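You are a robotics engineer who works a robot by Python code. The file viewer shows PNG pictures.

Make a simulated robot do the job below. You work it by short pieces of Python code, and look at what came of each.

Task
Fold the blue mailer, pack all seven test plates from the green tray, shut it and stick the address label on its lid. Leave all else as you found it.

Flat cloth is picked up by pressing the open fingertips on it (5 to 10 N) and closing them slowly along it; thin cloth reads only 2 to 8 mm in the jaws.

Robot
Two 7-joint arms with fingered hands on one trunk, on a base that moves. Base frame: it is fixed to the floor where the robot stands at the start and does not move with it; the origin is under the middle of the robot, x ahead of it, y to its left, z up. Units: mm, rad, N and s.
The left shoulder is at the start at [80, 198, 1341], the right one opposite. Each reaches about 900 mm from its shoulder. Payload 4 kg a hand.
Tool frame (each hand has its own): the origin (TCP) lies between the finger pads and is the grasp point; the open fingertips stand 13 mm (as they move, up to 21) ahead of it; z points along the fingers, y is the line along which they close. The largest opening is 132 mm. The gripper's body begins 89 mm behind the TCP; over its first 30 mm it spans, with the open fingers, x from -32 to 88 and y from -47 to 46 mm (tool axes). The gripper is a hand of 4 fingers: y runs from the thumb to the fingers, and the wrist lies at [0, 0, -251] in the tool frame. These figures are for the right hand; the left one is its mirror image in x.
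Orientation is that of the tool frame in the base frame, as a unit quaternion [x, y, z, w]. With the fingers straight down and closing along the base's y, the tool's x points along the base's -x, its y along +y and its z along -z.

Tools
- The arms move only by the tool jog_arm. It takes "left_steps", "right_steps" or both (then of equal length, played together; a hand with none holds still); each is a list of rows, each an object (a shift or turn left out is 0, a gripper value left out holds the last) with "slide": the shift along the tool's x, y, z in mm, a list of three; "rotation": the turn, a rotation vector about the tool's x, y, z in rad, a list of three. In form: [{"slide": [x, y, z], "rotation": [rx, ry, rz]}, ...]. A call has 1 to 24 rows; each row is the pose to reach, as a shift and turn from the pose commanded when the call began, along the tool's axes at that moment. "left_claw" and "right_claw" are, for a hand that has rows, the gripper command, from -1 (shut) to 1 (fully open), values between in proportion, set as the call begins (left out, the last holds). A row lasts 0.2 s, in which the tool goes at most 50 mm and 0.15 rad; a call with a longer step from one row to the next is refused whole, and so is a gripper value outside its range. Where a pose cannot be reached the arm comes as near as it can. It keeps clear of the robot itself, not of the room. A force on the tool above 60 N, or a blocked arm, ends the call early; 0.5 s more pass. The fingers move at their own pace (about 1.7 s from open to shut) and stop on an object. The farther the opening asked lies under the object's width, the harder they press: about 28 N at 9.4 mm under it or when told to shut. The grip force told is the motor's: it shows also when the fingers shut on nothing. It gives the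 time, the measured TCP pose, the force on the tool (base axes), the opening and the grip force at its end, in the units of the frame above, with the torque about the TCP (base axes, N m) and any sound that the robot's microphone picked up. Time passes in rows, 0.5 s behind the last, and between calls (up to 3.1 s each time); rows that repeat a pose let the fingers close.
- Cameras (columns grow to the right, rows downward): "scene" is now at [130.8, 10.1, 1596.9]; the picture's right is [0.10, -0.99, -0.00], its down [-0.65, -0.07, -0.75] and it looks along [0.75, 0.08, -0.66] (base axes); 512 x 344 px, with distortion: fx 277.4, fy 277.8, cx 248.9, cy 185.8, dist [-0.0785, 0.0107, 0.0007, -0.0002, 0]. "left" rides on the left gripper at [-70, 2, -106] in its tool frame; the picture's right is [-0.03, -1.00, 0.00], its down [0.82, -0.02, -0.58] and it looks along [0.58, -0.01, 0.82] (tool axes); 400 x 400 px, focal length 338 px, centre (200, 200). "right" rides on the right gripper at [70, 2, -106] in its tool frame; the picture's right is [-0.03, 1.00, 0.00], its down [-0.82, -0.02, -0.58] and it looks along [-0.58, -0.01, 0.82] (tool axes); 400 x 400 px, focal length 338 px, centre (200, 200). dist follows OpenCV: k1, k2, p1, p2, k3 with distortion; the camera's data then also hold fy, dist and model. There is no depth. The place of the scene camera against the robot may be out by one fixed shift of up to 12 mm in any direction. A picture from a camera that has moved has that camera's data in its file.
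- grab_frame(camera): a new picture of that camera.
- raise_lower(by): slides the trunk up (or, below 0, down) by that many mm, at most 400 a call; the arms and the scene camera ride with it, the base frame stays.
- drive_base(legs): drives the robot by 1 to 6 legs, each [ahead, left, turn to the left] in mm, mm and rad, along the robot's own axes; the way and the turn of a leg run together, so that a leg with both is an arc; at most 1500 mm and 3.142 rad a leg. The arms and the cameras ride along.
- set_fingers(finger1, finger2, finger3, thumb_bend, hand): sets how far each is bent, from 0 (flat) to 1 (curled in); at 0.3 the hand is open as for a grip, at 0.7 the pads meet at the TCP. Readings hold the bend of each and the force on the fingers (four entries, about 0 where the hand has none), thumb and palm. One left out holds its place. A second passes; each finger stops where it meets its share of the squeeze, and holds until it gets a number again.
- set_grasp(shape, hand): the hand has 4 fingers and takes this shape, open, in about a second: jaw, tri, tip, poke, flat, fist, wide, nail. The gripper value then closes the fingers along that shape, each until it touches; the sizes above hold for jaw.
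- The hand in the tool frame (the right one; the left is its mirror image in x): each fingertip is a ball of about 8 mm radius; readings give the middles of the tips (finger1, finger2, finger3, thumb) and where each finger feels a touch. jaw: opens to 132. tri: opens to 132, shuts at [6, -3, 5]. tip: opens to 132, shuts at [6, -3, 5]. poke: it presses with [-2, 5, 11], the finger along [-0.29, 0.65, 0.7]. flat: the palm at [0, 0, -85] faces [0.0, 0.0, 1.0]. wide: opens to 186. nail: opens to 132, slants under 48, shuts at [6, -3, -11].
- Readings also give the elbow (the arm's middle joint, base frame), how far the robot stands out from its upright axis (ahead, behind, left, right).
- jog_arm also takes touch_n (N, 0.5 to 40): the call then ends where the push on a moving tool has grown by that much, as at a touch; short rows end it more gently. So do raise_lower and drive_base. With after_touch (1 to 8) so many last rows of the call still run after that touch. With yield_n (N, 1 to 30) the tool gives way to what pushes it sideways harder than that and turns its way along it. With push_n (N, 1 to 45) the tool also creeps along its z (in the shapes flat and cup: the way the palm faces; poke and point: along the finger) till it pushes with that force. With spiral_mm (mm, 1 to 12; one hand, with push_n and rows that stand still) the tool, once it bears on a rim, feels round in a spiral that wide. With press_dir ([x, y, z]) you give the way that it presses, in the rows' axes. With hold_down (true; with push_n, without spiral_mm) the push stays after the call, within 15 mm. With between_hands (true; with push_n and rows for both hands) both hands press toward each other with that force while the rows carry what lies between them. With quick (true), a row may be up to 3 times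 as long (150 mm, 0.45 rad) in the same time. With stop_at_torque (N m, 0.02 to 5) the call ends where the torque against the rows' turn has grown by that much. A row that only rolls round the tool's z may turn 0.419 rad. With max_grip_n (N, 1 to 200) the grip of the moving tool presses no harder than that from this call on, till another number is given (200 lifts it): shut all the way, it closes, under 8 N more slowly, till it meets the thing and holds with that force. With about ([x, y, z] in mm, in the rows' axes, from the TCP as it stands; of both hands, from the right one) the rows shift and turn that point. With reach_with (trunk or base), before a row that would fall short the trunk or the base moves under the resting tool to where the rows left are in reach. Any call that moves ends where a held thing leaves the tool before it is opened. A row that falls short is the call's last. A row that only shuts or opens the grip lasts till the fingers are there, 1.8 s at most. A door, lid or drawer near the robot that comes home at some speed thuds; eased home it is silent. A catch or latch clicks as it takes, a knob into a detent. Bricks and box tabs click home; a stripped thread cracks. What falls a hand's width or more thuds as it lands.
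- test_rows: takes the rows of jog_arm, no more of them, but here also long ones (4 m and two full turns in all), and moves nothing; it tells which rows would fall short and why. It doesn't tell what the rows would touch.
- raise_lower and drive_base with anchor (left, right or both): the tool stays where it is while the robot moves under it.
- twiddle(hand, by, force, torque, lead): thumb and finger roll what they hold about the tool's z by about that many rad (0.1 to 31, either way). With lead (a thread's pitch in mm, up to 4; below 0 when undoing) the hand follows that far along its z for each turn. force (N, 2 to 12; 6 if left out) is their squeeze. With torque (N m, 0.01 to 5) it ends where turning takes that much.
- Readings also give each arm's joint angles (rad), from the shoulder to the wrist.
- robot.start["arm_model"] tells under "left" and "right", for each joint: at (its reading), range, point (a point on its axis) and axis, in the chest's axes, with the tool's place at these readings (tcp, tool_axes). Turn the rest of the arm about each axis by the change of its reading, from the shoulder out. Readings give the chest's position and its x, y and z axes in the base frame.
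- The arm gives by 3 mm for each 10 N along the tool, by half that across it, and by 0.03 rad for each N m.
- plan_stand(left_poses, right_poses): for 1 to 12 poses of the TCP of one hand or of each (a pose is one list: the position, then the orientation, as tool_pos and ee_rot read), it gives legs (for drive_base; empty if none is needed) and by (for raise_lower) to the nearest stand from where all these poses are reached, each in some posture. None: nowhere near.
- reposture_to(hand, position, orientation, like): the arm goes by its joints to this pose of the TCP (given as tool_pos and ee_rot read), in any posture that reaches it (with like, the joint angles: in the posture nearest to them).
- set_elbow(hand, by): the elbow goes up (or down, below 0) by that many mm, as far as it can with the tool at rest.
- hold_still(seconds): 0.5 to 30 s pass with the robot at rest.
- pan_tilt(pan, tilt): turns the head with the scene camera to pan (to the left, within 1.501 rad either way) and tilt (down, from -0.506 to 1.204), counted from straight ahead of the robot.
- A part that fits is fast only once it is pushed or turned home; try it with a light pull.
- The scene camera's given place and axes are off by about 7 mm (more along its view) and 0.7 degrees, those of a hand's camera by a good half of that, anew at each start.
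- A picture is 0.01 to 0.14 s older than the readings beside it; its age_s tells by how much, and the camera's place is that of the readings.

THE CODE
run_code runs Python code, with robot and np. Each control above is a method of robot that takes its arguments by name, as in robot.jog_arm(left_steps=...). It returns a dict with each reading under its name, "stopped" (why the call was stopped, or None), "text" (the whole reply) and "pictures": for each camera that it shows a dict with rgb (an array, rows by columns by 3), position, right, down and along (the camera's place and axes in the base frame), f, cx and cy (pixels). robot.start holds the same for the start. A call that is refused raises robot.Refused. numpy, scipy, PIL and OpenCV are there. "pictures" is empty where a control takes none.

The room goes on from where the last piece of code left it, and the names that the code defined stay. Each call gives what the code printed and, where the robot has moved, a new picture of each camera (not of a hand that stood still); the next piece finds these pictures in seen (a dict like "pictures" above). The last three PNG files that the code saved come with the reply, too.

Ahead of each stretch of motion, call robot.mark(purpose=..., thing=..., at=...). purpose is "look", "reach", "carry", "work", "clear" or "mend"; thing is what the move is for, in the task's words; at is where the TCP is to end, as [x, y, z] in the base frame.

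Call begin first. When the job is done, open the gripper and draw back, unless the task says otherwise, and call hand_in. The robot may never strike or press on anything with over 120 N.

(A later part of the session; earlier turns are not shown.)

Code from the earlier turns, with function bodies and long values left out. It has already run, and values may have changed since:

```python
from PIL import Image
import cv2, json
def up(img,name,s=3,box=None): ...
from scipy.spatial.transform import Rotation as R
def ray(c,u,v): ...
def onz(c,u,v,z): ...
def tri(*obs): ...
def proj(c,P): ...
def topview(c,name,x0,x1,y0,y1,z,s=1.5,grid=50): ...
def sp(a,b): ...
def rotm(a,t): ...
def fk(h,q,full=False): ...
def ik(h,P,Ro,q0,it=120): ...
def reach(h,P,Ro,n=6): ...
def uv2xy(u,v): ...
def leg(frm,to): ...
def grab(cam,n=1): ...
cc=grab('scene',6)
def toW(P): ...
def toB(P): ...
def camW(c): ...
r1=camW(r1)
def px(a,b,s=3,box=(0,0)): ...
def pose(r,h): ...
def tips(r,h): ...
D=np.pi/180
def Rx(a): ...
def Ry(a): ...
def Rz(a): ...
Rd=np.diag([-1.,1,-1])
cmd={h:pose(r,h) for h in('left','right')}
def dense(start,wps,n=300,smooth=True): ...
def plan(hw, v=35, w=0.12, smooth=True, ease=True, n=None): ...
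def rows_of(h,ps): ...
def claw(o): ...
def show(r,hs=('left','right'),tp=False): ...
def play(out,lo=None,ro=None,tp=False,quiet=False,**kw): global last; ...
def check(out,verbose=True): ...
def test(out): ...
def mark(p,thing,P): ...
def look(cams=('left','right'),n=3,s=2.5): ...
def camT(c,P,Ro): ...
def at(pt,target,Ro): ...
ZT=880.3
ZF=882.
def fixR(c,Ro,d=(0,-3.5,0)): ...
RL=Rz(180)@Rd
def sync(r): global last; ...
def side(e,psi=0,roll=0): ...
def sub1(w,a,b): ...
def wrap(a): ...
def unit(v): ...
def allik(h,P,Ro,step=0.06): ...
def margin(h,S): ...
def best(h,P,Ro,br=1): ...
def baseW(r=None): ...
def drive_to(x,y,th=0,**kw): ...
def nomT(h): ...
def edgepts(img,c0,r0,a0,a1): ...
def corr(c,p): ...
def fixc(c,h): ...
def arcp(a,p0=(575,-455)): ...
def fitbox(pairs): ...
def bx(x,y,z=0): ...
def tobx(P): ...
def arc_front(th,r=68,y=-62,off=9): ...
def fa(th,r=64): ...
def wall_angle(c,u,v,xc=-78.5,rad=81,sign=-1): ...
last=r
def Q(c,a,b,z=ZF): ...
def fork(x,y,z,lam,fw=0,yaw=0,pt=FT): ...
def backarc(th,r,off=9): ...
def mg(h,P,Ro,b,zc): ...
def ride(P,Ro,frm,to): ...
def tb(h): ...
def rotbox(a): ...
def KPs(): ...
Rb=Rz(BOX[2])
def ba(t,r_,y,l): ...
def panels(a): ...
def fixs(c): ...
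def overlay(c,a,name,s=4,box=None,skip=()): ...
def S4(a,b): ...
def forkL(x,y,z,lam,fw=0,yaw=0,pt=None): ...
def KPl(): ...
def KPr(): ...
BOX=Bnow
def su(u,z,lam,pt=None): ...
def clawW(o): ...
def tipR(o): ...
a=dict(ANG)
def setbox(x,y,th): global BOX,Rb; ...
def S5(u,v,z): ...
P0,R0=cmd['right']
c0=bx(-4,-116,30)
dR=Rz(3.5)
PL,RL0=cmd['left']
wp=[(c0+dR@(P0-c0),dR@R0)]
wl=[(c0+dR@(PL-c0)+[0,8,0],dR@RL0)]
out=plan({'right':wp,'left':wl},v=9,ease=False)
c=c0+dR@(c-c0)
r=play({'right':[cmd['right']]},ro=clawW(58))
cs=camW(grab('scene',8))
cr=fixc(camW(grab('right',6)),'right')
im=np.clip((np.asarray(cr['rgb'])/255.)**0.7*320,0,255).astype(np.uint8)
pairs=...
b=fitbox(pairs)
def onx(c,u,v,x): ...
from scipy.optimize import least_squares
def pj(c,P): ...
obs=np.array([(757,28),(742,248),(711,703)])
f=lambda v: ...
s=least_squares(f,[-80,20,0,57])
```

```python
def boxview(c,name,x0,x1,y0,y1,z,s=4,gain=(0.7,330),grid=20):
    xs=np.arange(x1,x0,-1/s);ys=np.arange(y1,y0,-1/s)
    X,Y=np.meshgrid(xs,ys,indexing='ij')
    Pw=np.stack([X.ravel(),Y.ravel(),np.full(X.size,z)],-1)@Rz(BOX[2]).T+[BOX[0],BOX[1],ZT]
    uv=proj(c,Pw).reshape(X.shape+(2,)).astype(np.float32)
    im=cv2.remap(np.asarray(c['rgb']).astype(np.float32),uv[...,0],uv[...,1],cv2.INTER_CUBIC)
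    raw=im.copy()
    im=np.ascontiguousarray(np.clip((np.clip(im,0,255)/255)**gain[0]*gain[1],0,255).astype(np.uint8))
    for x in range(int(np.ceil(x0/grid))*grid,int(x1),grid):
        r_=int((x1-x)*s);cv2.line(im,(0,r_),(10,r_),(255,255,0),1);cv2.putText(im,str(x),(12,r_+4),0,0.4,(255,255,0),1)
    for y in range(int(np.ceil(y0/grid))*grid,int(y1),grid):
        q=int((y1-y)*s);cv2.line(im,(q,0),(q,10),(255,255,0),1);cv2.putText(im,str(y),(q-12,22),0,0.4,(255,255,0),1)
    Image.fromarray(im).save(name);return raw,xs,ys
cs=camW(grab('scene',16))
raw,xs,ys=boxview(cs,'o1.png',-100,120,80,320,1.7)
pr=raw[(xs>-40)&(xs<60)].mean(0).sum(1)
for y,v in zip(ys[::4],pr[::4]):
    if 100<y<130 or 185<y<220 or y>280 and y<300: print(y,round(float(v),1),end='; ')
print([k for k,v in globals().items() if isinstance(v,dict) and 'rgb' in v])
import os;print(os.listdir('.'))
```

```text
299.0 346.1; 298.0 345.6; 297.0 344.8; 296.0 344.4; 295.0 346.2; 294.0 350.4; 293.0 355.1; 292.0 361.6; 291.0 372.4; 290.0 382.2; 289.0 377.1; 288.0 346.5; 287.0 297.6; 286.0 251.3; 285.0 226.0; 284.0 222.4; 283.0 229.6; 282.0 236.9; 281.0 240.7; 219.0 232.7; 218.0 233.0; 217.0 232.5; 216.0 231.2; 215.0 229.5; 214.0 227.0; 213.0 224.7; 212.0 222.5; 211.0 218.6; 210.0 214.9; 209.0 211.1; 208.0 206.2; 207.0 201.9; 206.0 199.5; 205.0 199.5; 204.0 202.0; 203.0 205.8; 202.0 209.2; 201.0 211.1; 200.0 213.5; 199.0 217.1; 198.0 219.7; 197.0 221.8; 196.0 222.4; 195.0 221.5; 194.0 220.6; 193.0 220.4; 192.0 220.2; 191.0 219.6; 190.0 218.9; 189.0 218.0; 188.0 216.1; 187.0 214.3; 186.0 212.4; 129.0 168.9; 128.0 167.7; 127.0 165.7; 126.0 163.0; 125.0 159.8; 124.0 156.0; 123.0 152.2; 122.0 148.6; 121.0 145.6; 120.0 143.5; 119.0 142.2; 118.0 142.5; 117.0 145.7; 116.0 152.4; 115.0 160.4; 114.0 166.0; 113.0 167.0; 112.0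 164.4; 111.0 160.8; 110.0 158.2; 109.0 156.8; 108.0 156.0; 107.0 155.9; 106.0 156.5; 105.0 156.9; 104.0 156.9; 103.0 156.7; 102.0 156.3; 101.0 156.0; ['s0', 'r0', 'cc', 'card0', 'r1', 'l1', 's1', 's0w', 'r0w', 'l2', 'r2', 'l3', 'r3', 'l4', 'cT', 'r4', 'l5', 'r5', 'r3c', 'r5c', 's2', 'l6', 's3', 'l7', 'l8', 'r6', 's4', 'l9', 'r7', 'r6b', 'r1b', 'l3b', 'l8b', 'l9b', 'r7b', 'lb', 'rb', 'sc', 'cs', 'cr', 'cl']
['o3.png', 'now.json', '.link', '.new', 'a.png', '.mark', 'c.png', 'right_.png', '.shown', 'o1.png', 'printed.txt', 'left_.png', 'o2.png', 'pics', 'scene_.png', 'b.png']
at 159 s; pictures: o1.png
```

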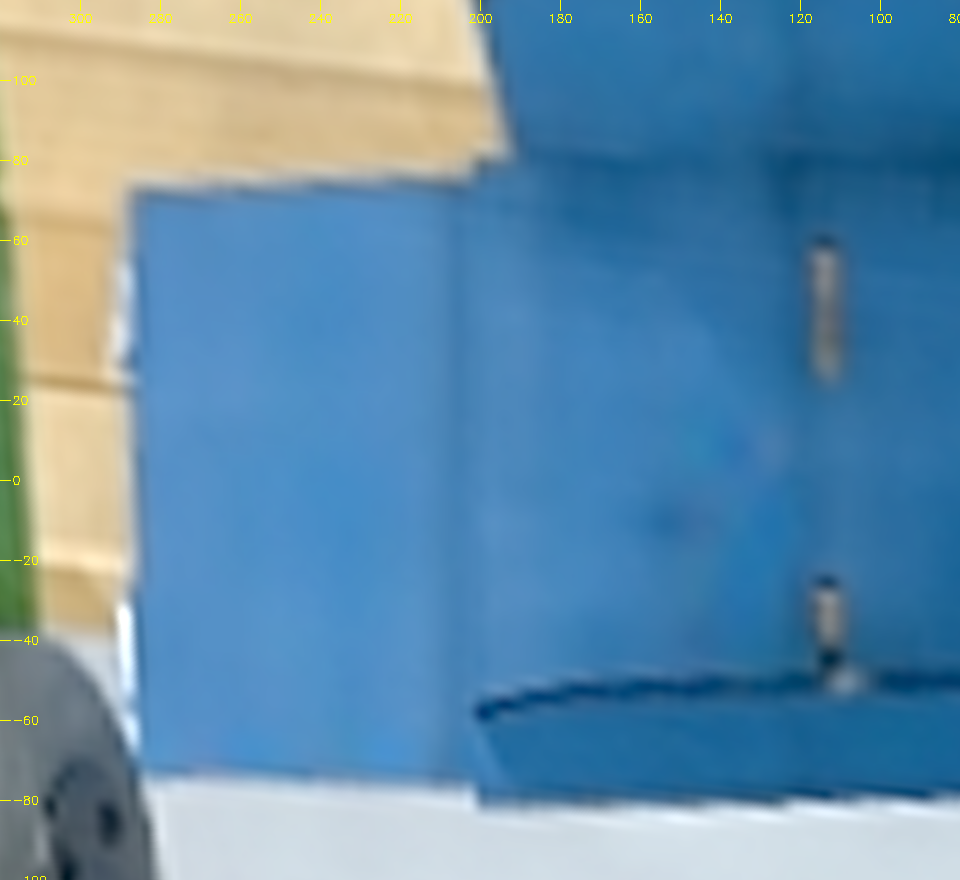

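```python
names=['cc','card0','r0','r1','l1','l2','r2','l3','r3','l4','cT','r4','l5','r5','l6','l7','l8','r6','l9','r7','lb','rb']
W=Image.new('RGB',(6*266,4*266))
from PIL import ImageDraw
for i,n in enumerate(names):
    im=Image.fromarray(np.clip(np.asarray(globals()[n]['rgb']),0,255).astype(np.uint8)).resize((266,266));ImageDraw.Draw(im).text((4,4),n,fill=(255,255,0));W.paste(im,(i%6*266,i//6*266))
W.save('o1.png')
print(sorted(os.listdir('pics'))[-10:],len(os.listdir('pics')))
```

```text
['521_scene.json', '521_scene.png', '522_scene.json', '522_scene.png', '523_scene.json', '523_scene.png', '524_scene.json', '524_scene.png', '525_scene.json', '525_scene.png'] 1138
at 159 s; pictures: o1.png
```

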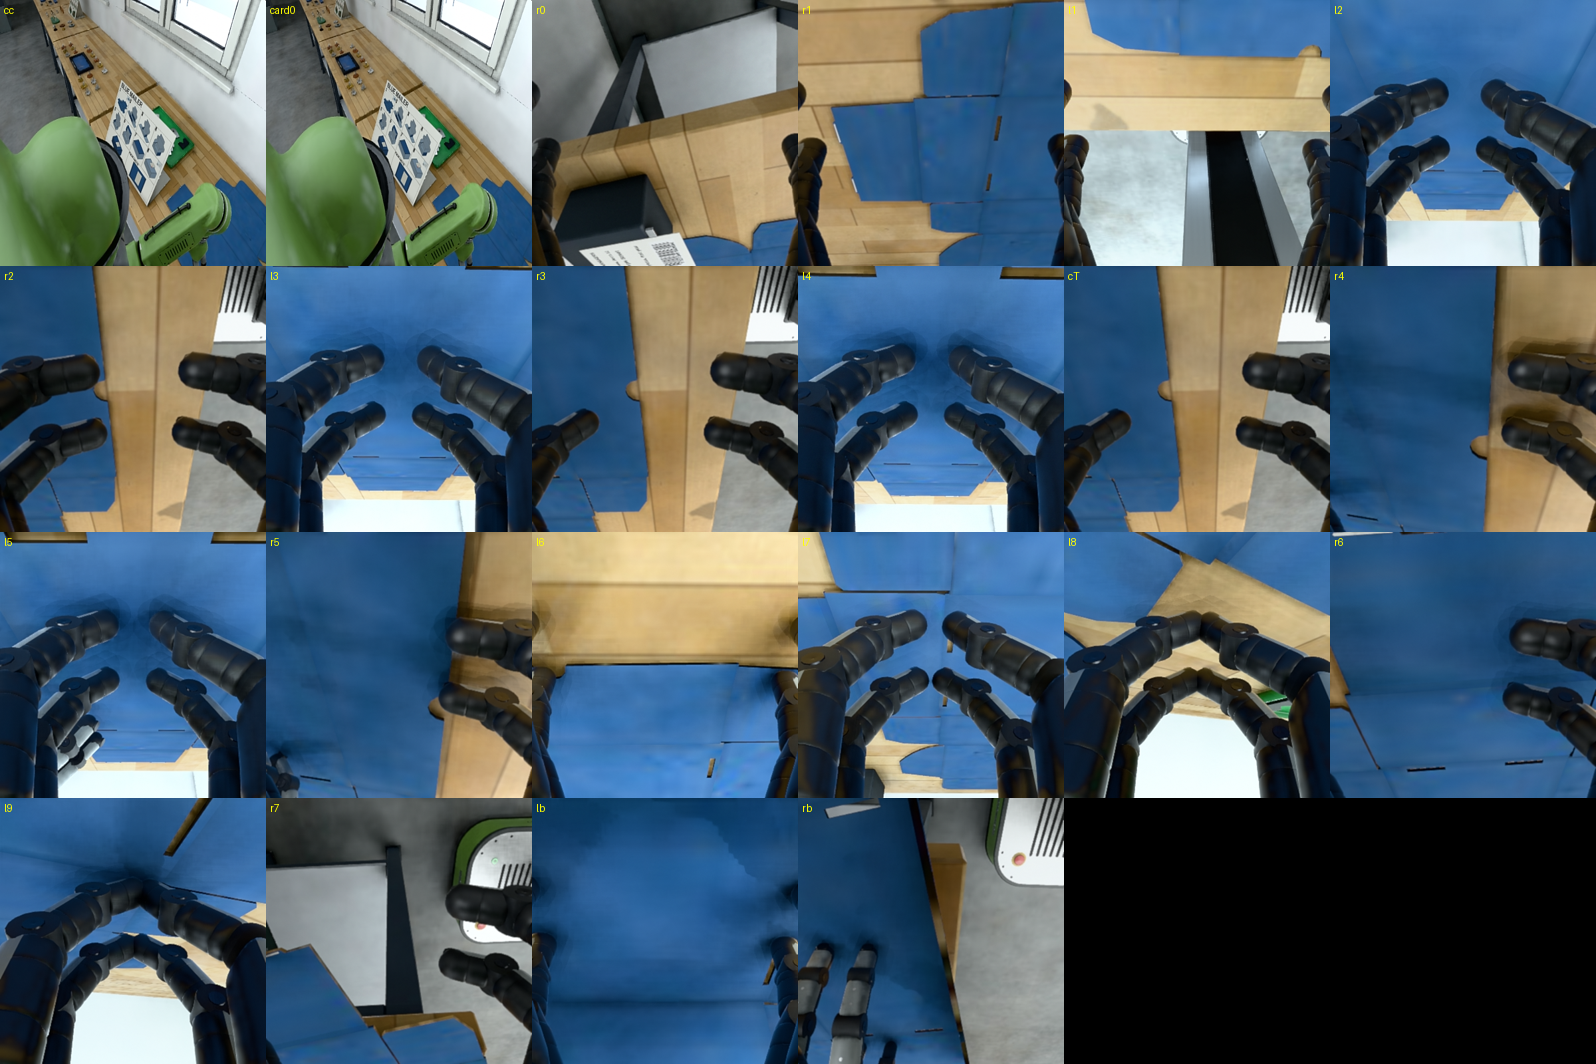

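```python
im=np.asarray(r1['rgb']).astype(float)
g=im[130:320,40:330].sum(2)
lo,hi=np.percentile(g[40:150,60:220],[1,99])
Image.fromarray(np.clip((g-lo+8)/(hi-lo+16)*255,0,255).astype(np.uint8)).resize((290*4,190*4),Image.BICUBIC).save('o1.png')
import json,glob
fs=sorted(glob.glob('pics/*_scene.png'))
print(len(fs),fs[:5],open(fs[0].replace('.png','.json')).read()[:400] if os.path.exists(fs[0].replace('.png','.json')) else None)
up(cs['rgb'],'o2.png',8,(0,100,90,225))
up(cc['rgb'],'o3.png',6,(190,90,350,280))
```

```text
233 ['pics/000_scene.png', 'pics/001_scene.png', 'pics/003_scene.png', 'pics/004_scene.png', 'pics/006_scene.png'] {"position": [130.8, 10.1, 1596.9], "right": [0.1023, -0.9948, -0.0002], "down": [-0.654, -0.0671, -0.7535], "along": [0.7495, 0.0772, -0.6574], "f": 277.4, "cx": 248.9, "cy": 185.8, "fy": 277.8, "dist": [-0.0785, 0.0107, 0.0007, -0.0002, 0], "model": "radial", "age_s": 0.029}
at 159 s; pictures: o1.png, o2.png, o3.png
```

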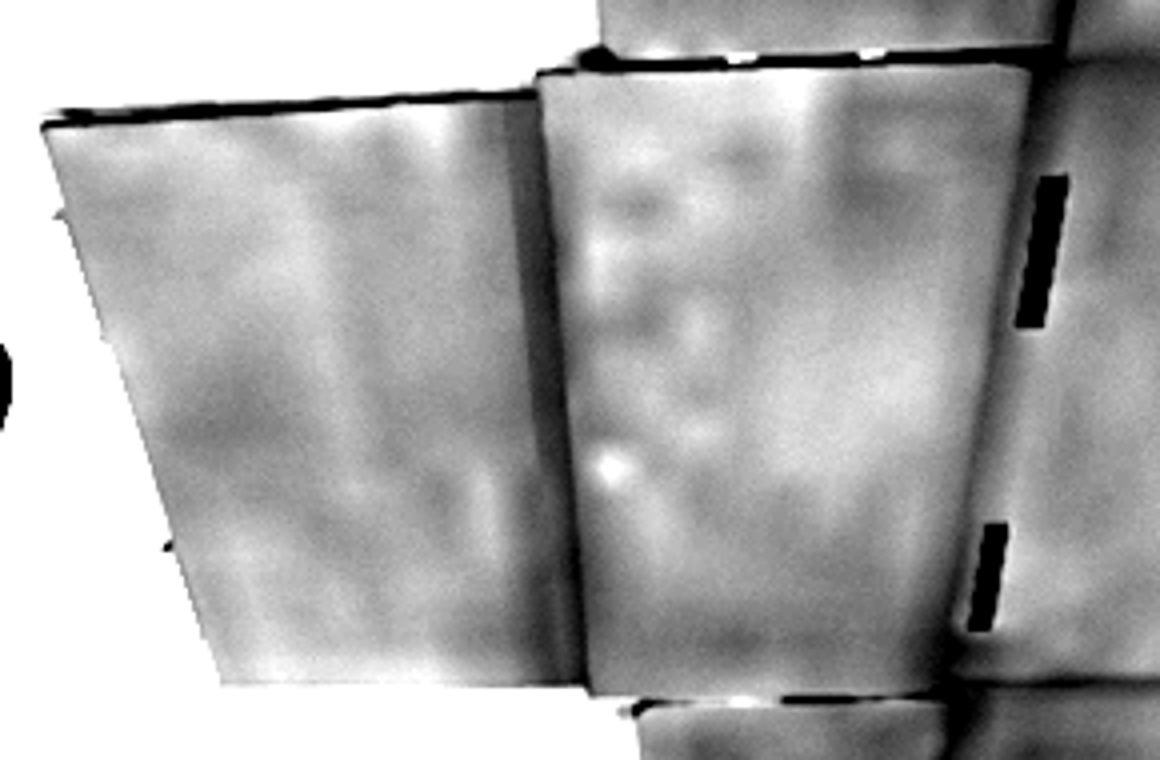

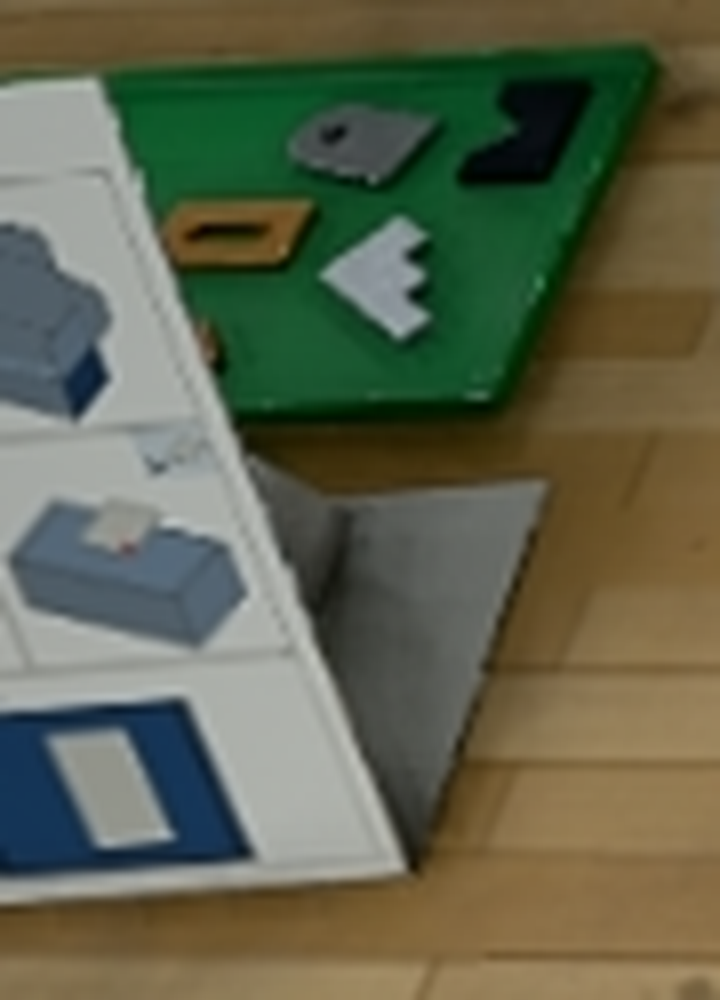

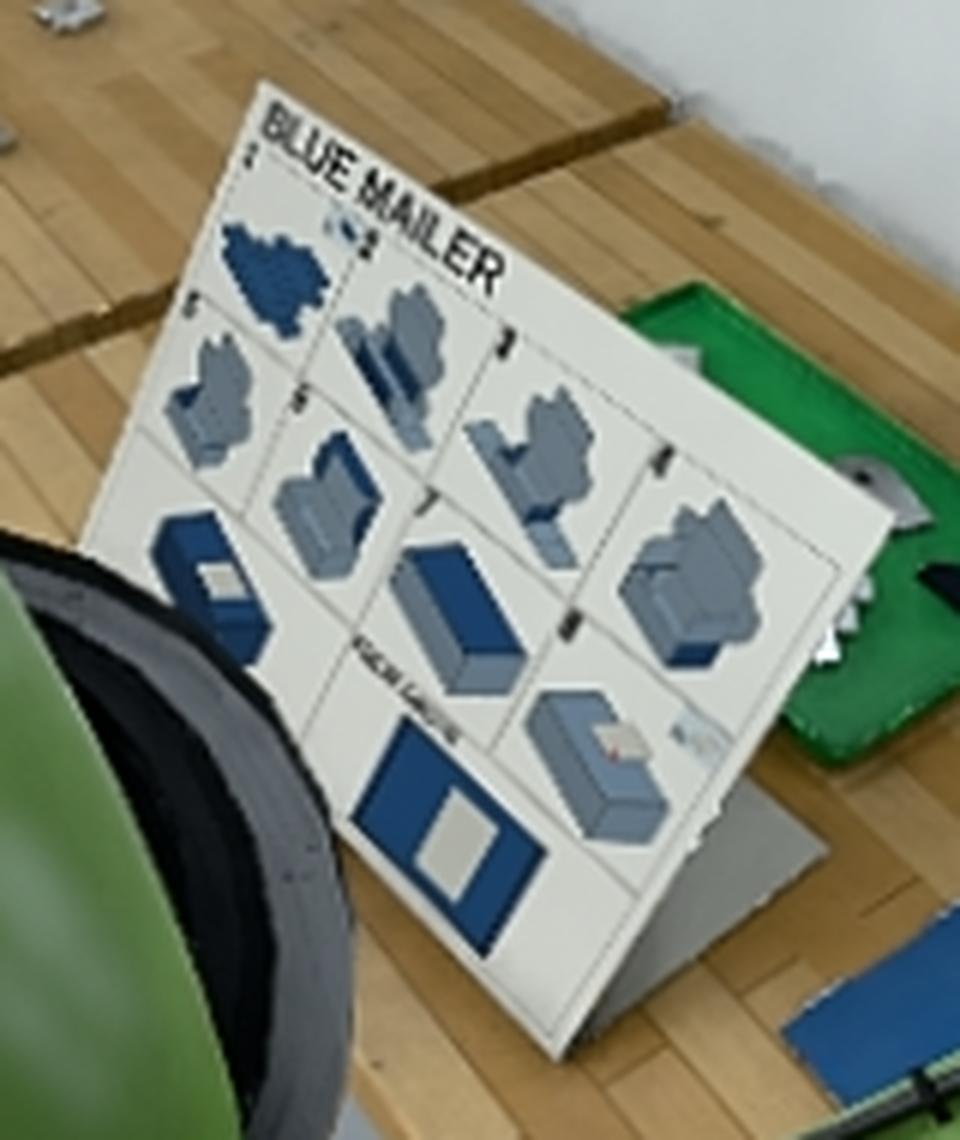

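```python
fs=sorted(glob.glob('pics/*_right.png'))
L=[]
for f in fs[-75:]:
    j=json.load(open(f.replace('.png','.json')));p=np.round(toW(j['position']),0)
    if not L or np.abs(L[-1][1]-p).max()>1.5: L.append([[f],p,j])
    else: L[-1][0].append(f)
for i,l in enumerate(L): print(i,l[0][0],len(l[0]),l[1])
def stack(l): return np.mean([np.asarray(Image.open(f).convert('RGB')).astype(float) for f in l[0][-4:]],0)
W=Image.new('RGB',(1500,1000))
k=0
for l in L[-11:-5]:
    g=stack(l);c=g[290:390,150:250] if k else g[220:320,180:280]
    c=np.clip((c/255)**0.6*380-30,0,255)
    W.paste(Image.fromarray(c.astype(np.uint8)).resize((500,500),Image.BICUBIC),(k%3*500,k//3*500));k+=1
W.save('o1.png')
```

```text
0 pics/321_right.png 4 [ 298. -706.  934.]
1 pics/330_right.png 4 [ 293. -488. 1084.]
2 pics/338_right.png 8 [ 294. -428. 1112.]
3 pics/356_right.png 10 [ 293. -413. 1056.]
4 pics/375_right.png 4 [ 292. -410. 1076.]
5 pics/385_right.png 1 [ 294. -412. 1076.]
6 pics/387_right.png 6 [ 294. -406. 1070.]
7 pics/408_right.png 1 [ 296. -403. 1073.]
8 pics/413_right.png 2 [ 295. -406. 1072.]
9 pics/424_right.png 5 [ 297. -406. 1072.]
10 pics/439_right.png 4 [ 293. -402. 1078.]
11 pics/445_right.png 5 [ 293. -384. 1037.]
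12 pics/457_right.png 12 [ 294. -380. 1020.]
13 pics/489_right.png 9 [ 296. -385. 1021.]
at 159 s; pictures: o1.png
```

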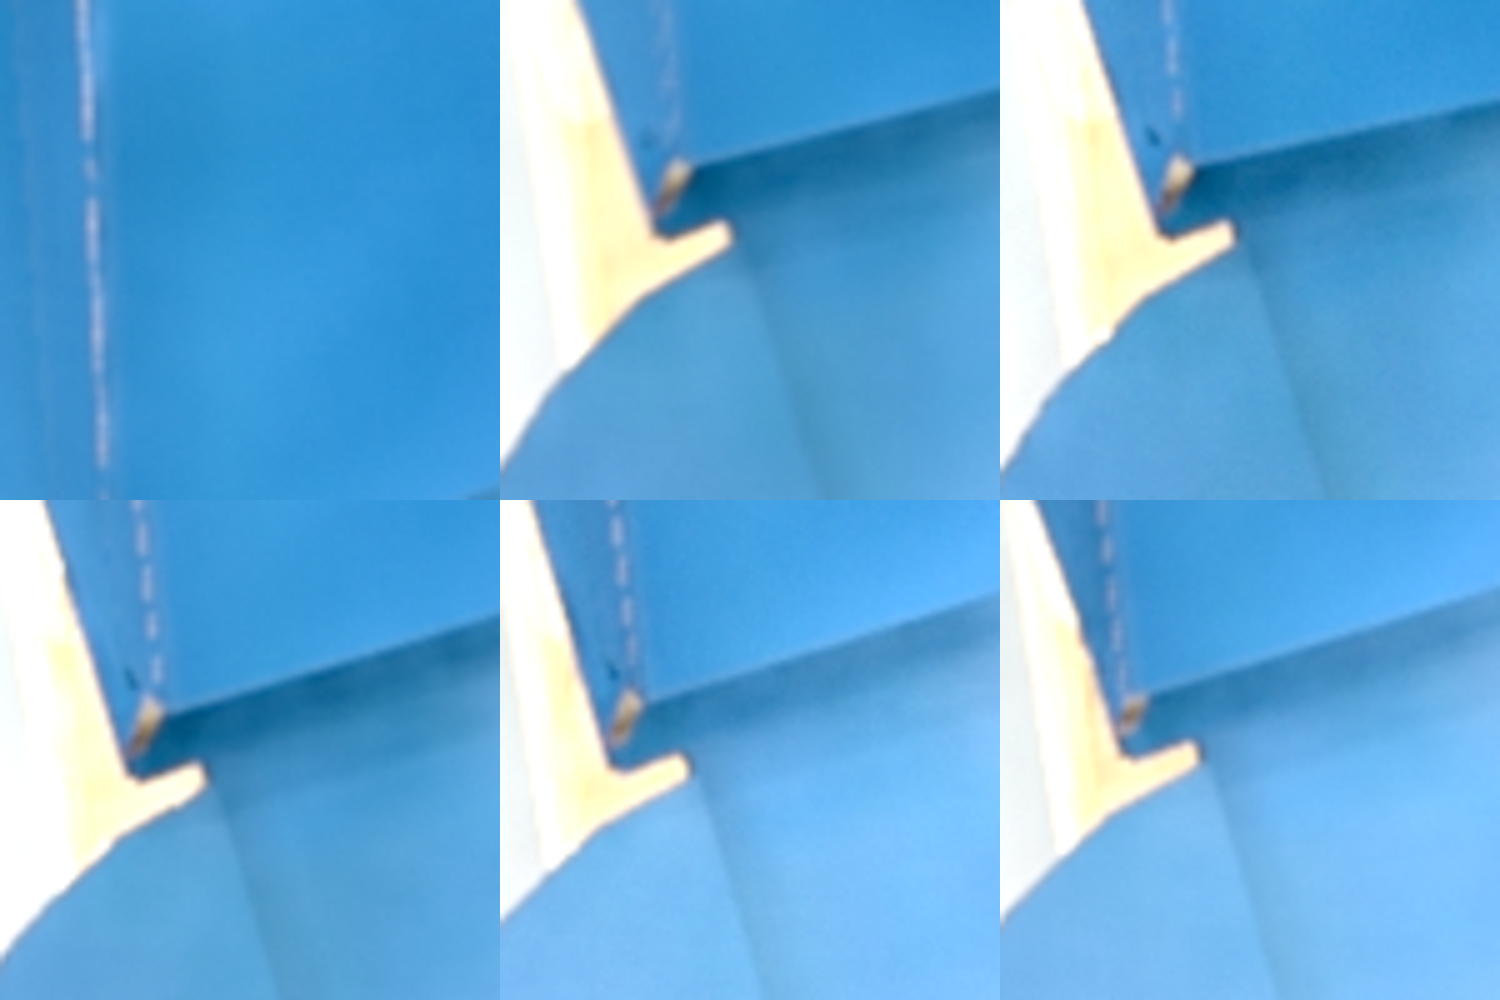

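```python
setbox(BOX[0]+3,BOX[1],BOX[2])
P0,R0=pose(last,'right');print(tobx(P0),(R.from_matrix(R0@Rd.T).as_rotvec()/D).round(2))
Rv=Rb@Rd
wp=[(bx(-4,-101,30),Rv)]
cmd['right']=(P0,R0)
out=plan({'right':wp},v=6,w=0.04,ease=False);print(len(out['right']))
mark('work','right side wall of the mailer',wp[-1][0])
r=play(out,ro=clawW(14),max_grip_n=12)
print(tb('right'),r['right_bend'],r['time'])
r=play({'right':[cmd['right']]},ro=clawW(14))
print(tb('right'),r['right_bend'],r['time'])
cr=fixc(camW(grab('right',2)),'right');cs=camW(grab('scene',4))
up(np.clip((np.asarray(cr['rgb'])/255.)**0.7*320,0,255).astype(np.uint8),'o1.png',2.5)
up(cs['rgb'],'o2.png',5,(130,70,330,270))
```

```text
[ -4.1 -99.2  32.4] [-1.1  0.5  4.1]
2
right P [ 365.1 -386.1  909.4] dP [ 0.3  0.5 -0.9] dR0.009 F [ 0.6  0.6 -1. ] open 37.1 grip 12.2 ff [0.9, 0.1, 1.2, 0.0, 0.1, 0.0] q [-0.18, -0.11, 0.84, 1.18, 2.19, 2.45, 0.68]
  > right_touch: [[18.4, 20.6, 7.5], -, [-18.1, -15.0, 4.8], -]
  > right joints allow a turn about the tool's z of: [2.618, -4.014]
  > stops so far: 1
[[-21.7, -72.6, 23.3], [14.7, -67.1, 25.1], [14.4, -121.0, 24.6], [-22.7, -124.3, 23.6]] [0.59, 0.55, 0.62, 0.6] 159.8
right P [ 365.1 -386.   909.3] dP [ 0.3  0.6 -1. ] dR0.009 F [ 0.1 -0.2 -0.3] open 18.1 grip 12.1 ff [6.3, 3.8, 4.6, 0.0, 5.6, 0.0] q [-0.18, -0.11, 0.84, 1.18, 2.19, 2.44, 0.68]
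  > right_touch: [[17.3, 5.4, 2.2], [-19.5, 9.1, 2.2], [-18.2, 0.2, 0.8], [19.1, -4.4, 1.8]]
  > right joints allow a turn about the tool's z of: [2.618, -4.014]
  > stops so far: 1
[[-21.9, -89.6, 25.6], [14.5, -86.1, 26.8], [14.7, -107.0, 29.0], [-23.2, -109.9, 26.6]] [0.7, 0.67, 0.72, 0.66] 160.6
at 161 s; pictures: scene, right, o1.png, o2.png
```

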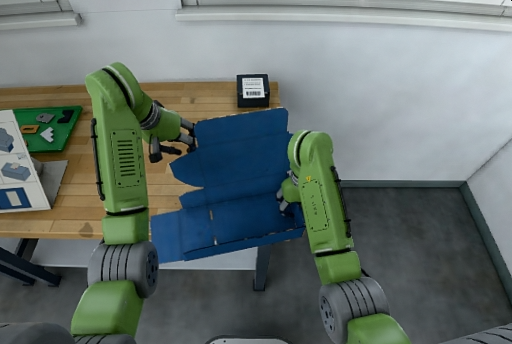

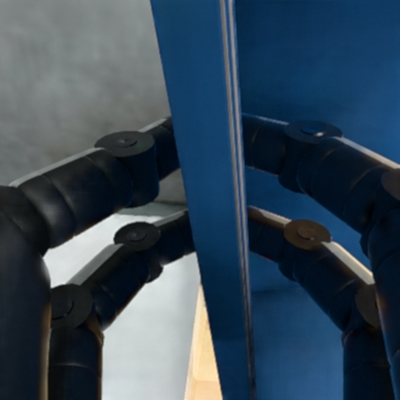

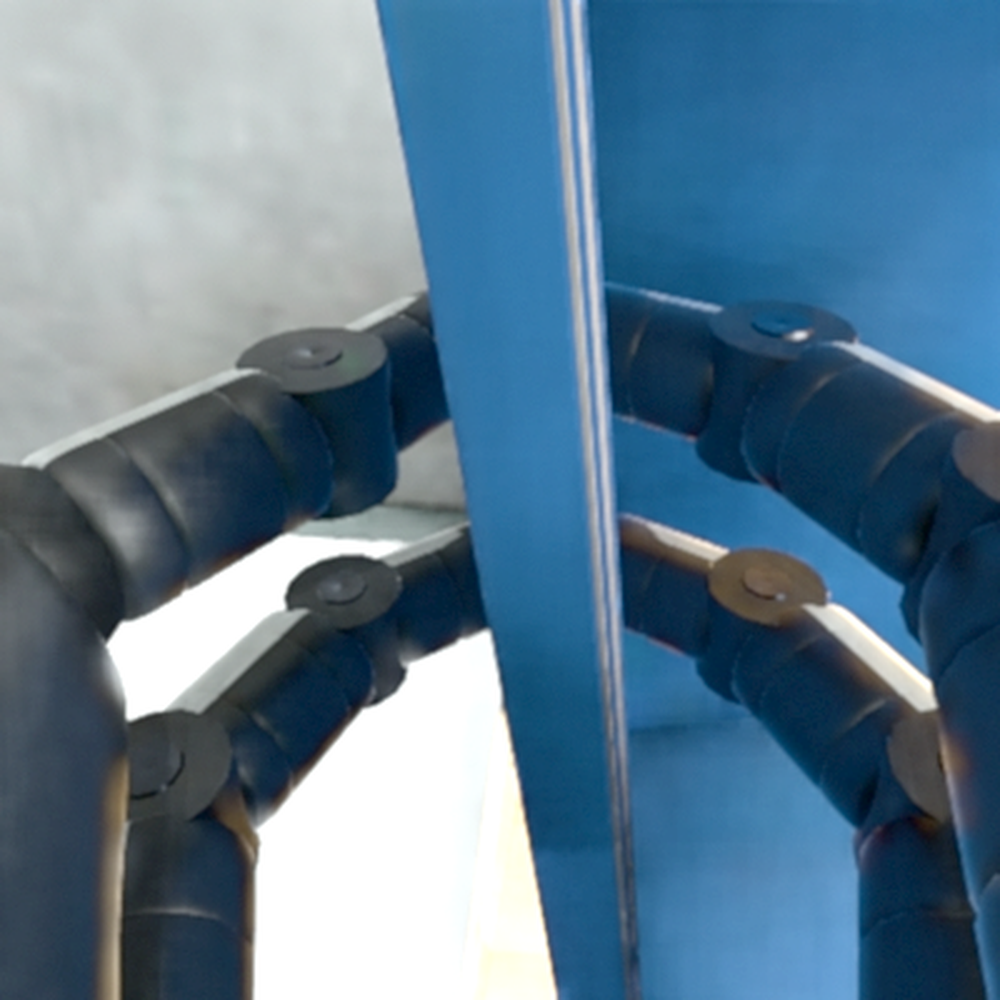

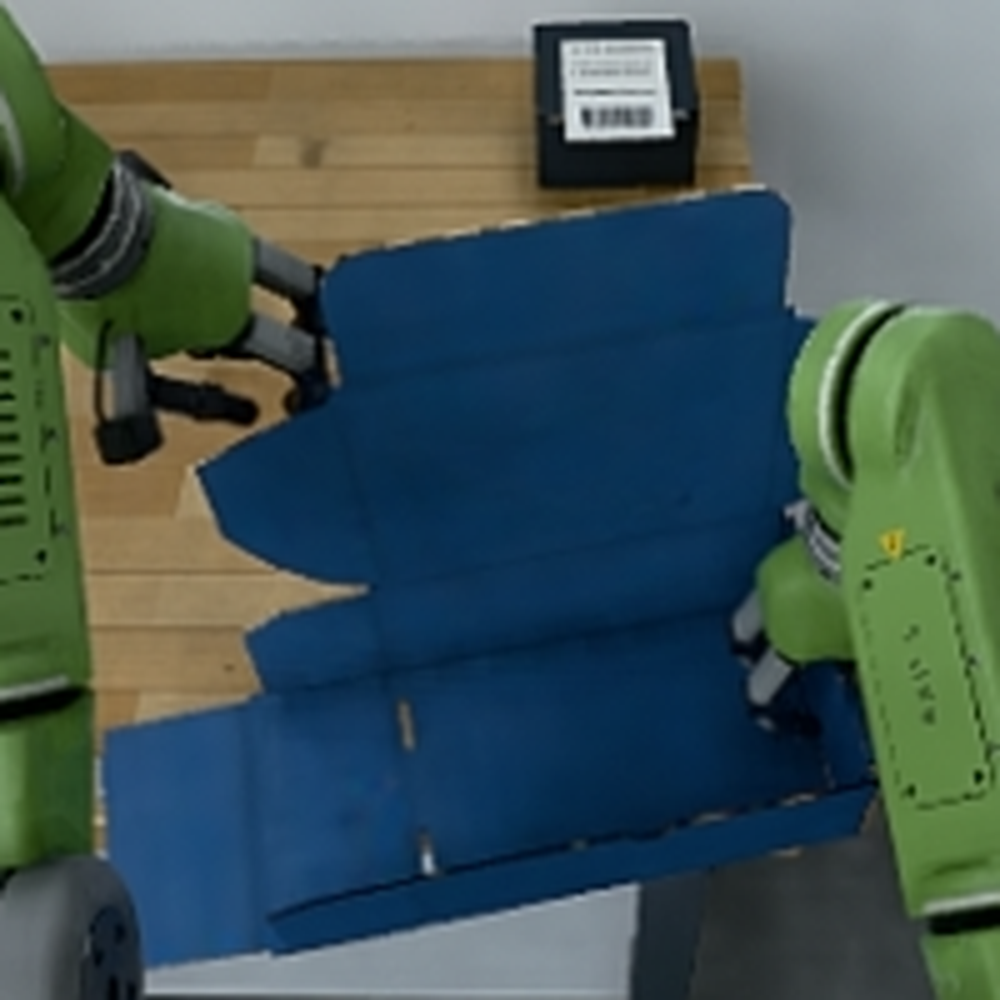

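```python
cs=camW(grab('scene',6))
pairs=[((57.8,113.5),S5(402,703,ZF)),((25.5,113.5),S5(410,748,ZF)),((-25.5,113.5),S5(423,832,ZF)),((79.5,119.5),S5(385,678,ZF)),((-80.5,194),S5(275,955,ZT+3)),((72.5,287),S5(107,733,ZF)),((-80.5,-119.5),S5(860,832,ZT))]
b=fitbox(pairs);setbox(*b)
a.update(sideR=89,rollR=180,front=86,back=84,lid=3)
overlay(cs,a,'o2.png',5,(130,70,330,270))
print(tb('right'),tb('left'),tobx(pose(last,'right')[0]))
B1=np.array([357,-215,8.])
for fw in (30,40,50):
    for x in (0,30):
        P=np.array([B1[0],B1[1],ZT])+Rz(8)@[x,-116,83]
        print(fw,x,round(mg('right',P,Rz(8)@Ry(-fw)@Rd,(-134,-264,0),1364),2),end=' | ')
```

```text
box [ 343.4 -269.8] 12.88 deg res [1.  1.4 0.8 4.  6.5 2.6 4.9]
[[-21.9, -105.6, 25.6], [14.7, -105.7, 26.8], [12.9, -126.5, 29.0], [-25.1, -125.7, 26.6]] [[130.7, 136.1, 185.0], [164.4, 131.8, 196.2], [170.7, 159.2, 188.0], [137.8, 164.1, 176.1]] [  -4.8 -118.2   29. ]
30 0 0.49 | 30 30 0.48 | 40 0 0.38 | 40 30 0.37 | 50 0 0.33 | 50 30 0.31 |
at 161 s; pictures: o2.png
```

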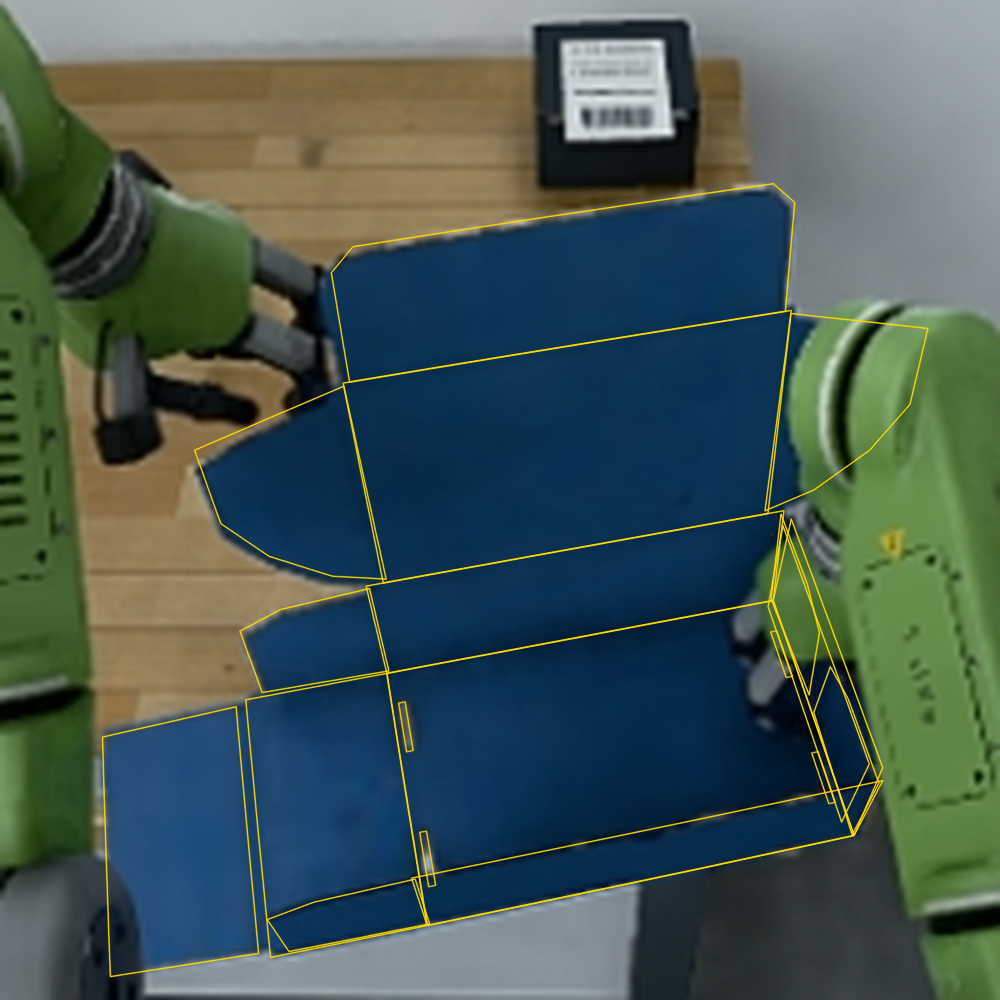

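```python
def boxpose(P,Ro): return tobx(P),Rb.T@Ro
pr,Rr=boxpose(*cmd['right'])
setbox(357,-215,8.0)
wp=[(bx(*pr),Rb@Rr)];wl=[(bx(112,163,198),Rb@Ry(-20)@Rx(-16)@RL)]
out=plan({'right':wp,'left':wl},v=18);check(out)
mark('carry','mailer',wp[-1][0])
r=play(out)
print(tb('right'),tb('left'))
cs=camW(grab('scene',4));overlay(cs,a,'o2.png',5,(110,70,310,270))
def Rt(fw): return Rb@Ry(-fw)@Rd
wp=[(bx(-2,-106,34),Rt(4)),(bx(4,-107,60),Rt(26)),(bx(10,-110,89),Rt(52))]
out=plan({'right':wp},v=20,w=0.135);check(out);test(out)
```

```text
right 4 rows, worst ik 0.2 q end [-0.29, -0.01, 0.77, 1.15, 2.2, 2.44, 0.89]
left 4 rows, worst ik 0.2 q end [0.2, 0.05, 0.91, 1.34, 2.44, 2.56, 0.6]
right P [ 367.7 -332.7  908.4] dP [-0.7  0.6 -1.9] dR0.008 F [-0.1  0.5 -0.5] open 17.5 grip 9.9 ff [4.3, 4.0, 2.1, 0.1, 5.8, 0.0] q [-0.3, -0.02, 0.76, 1.16, 2.19, 2.44, 0.88]
left P [ 445.4  -37.  1074.8] dP [ 0.1  1.  -3.5] dR0.017 F [-0.3 -0.7 -0.1] open 13.1 grip 0.0 ff [0.4, 0.1, 0.0, 0.0, 0.0, 0.1] q [0.2, 0.05, 0.91, 1.34, 2.43, 2.57, 0.6]
  > left_touch: [[-26.9, 41.6, -32.2], -, -, -]
  > right_touch: [[17.8, 4.9, 2.9], [-18.1, 8.9, 1.9], [-16.4, 1.0, 1.2], [19.2, -4.1, 3.0]]
  > left joints allow a turn about the tool's z of: [3.84, -2.618]
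  > right joints allow a turn about the tool's z of: [2.269, -4.189]
  > stops so far: 1
[[-23.0, -105.6, 24.8], [13.3, -103.5, 26.0], [11.9, -126.3, 28.0], [-25.1, -127.0, 24.7]] [[95.7, 147.5, 188.2], [129.6, 148.4, 199.4], [131.7, 176.4, 191.2], [98.4, 176.3, 179.2]]
right 9 rows, worst ik 0.0 q end [-0.43, -0.45, 0.47, 1.93, 2.52, 1.27, 1.53]
every row is in reach
right fingertips at the last pose, as now bent (base frame): [[476.0, 245.0, 952.0], [488.0, 227.0, 981.0], [468.0, 219.0, 982.0], [455.0, 237.0, 952.0]]
at 162 s; pictures: scene, right, left, o2.png
```

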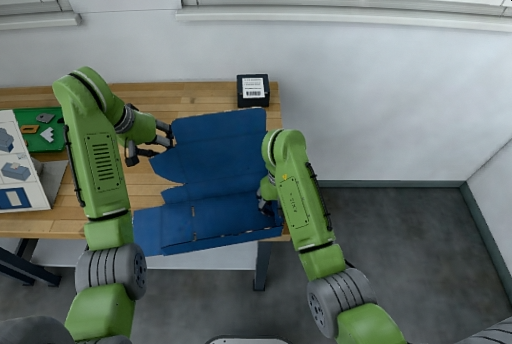

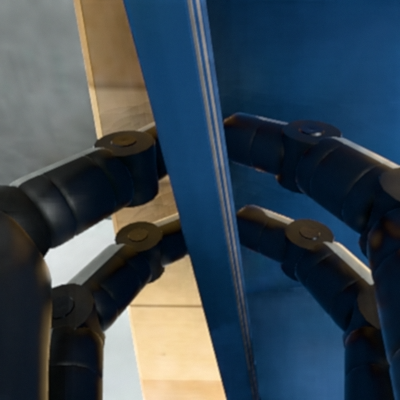

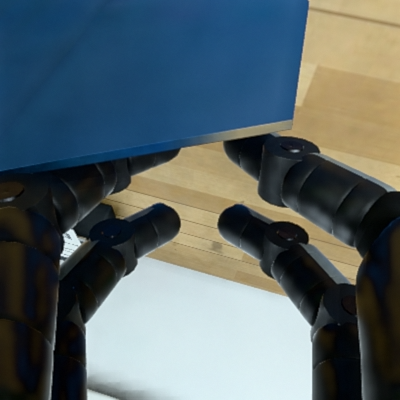

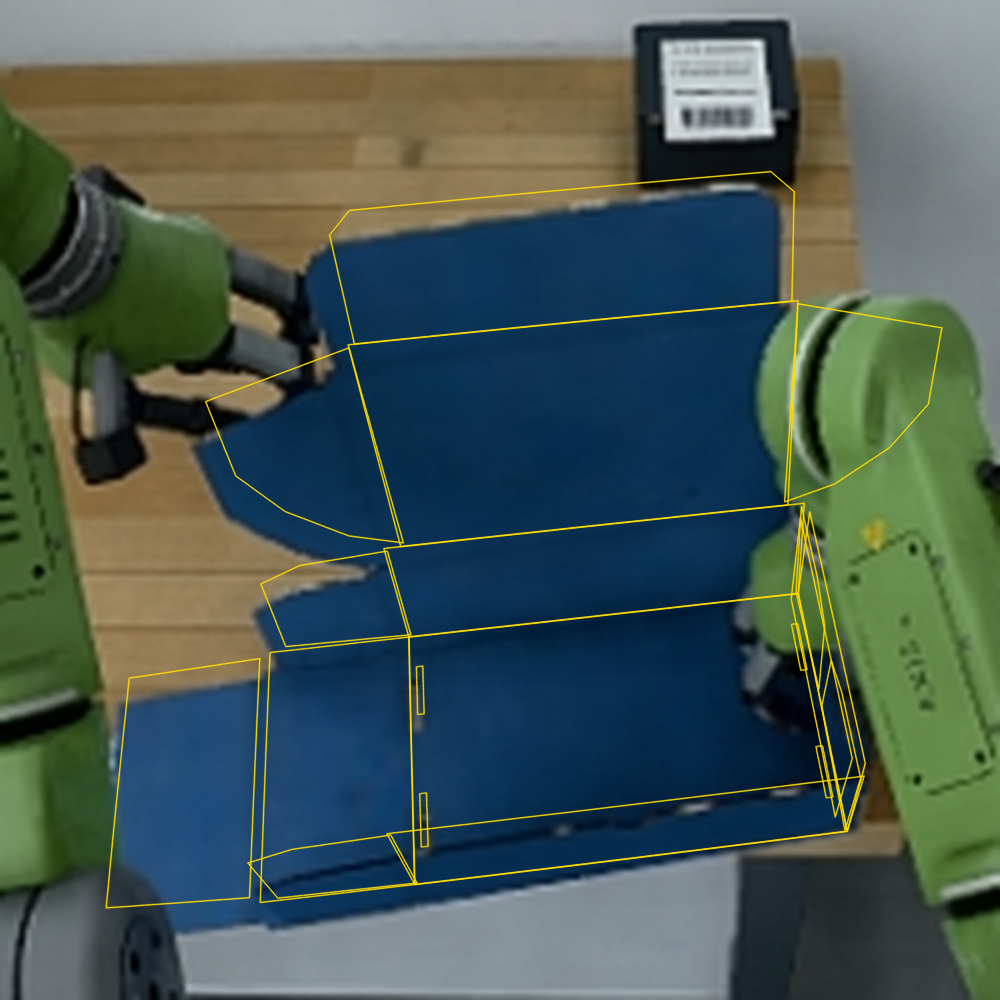

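```python
def S5(u,v,z,x0=110,y0=70): return onz(cs,x0+u/5-0.5,y0+v/5-0.5,z)
pc=tips(last,'right').mean(0)
pairs=[((25.5,113.5),S5(419,729,ZF)),((-80.5,194),S5(272,930,ZT+3)),((72.5,287),S5(119,703,ZF)),((-80.5,-119.5),S5(851,829,ZT)),((-5,-116),pc),((-5,-116),pc)]
b=fitbox(pairs);setbox(*b)
print(tb('right'))
wp=[(bx(-2,-106,34),Rt(4)),(bx(4,-107,60),Rt(26)),(bx(10,-111,89),Rt(52))]
out=plan({'right':wp},v=20,w=0.135)
out['right']=[(cmd['right'][0]+Rb@[0,5,0],cmd['right'][1])]+out['right']
mark('reach','right side wall of the mailer',wp[-1][0])
r=play(out,ro=clawW(36))
print(tb('right'),tb('left'))
cr=fixc(camW(grab('right',3)),'right');cs=camW(grab('scene',4))
a.update(sideR=88,rollR=150)
overlay(cr,a,'o1.png',2.5,skip=('dust','lid','tuck'))
overlay(cs,a,'o2.png',5,(110,70,310,270))
up(np.clip((np.asarray(cr['rgb'])/255.)**0.7*320,0,255).astype(np.uint8),'o3.png',2.5)
```

```text
box [ 351.4 -214.2] 10.56 deg res [1.7 4.7 1.1 2.3 1.1 1.1]
[[-22.3, -106.2, 24.8], [14.0, -105.8, 26.0], [11.6, -128.4, 28.0], [-25.3, -127.5, 24.7]]
right P [ 382.  -322.4  968.3] dP [ 0.5 -0.9 -1. ] dR0.007 F [-0.7  0.1  0.8] open 35.5 grip 0.0 ff [0.6, 0.1, 0.0, 0.1, 0.0, 0.1] q [-0.41, -0.46, 0.47, 1.94, 2.58, 1.25, 1.47]
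  > right_touch: [[22.0, 24.9, 14.7], -, -, -]
  > right joints allow a turn about the tool's z of: [1.571, -4.538]
  > stops so far: 1
[[4.5, -85.2, 70.3], [24.9, -86.2, 98.6], [25.0, -137.7, 99.4], [3.6, -138.2, 70.8]] [[107.6, 141.1, 188.1], [141.5, 140.4, 199.3], [144.9, 168.4, 191.1], [111.6, 169.7, 179.1]]
at 165 s; pictures: scene, right, o1.png, o2.png, o3.png
```

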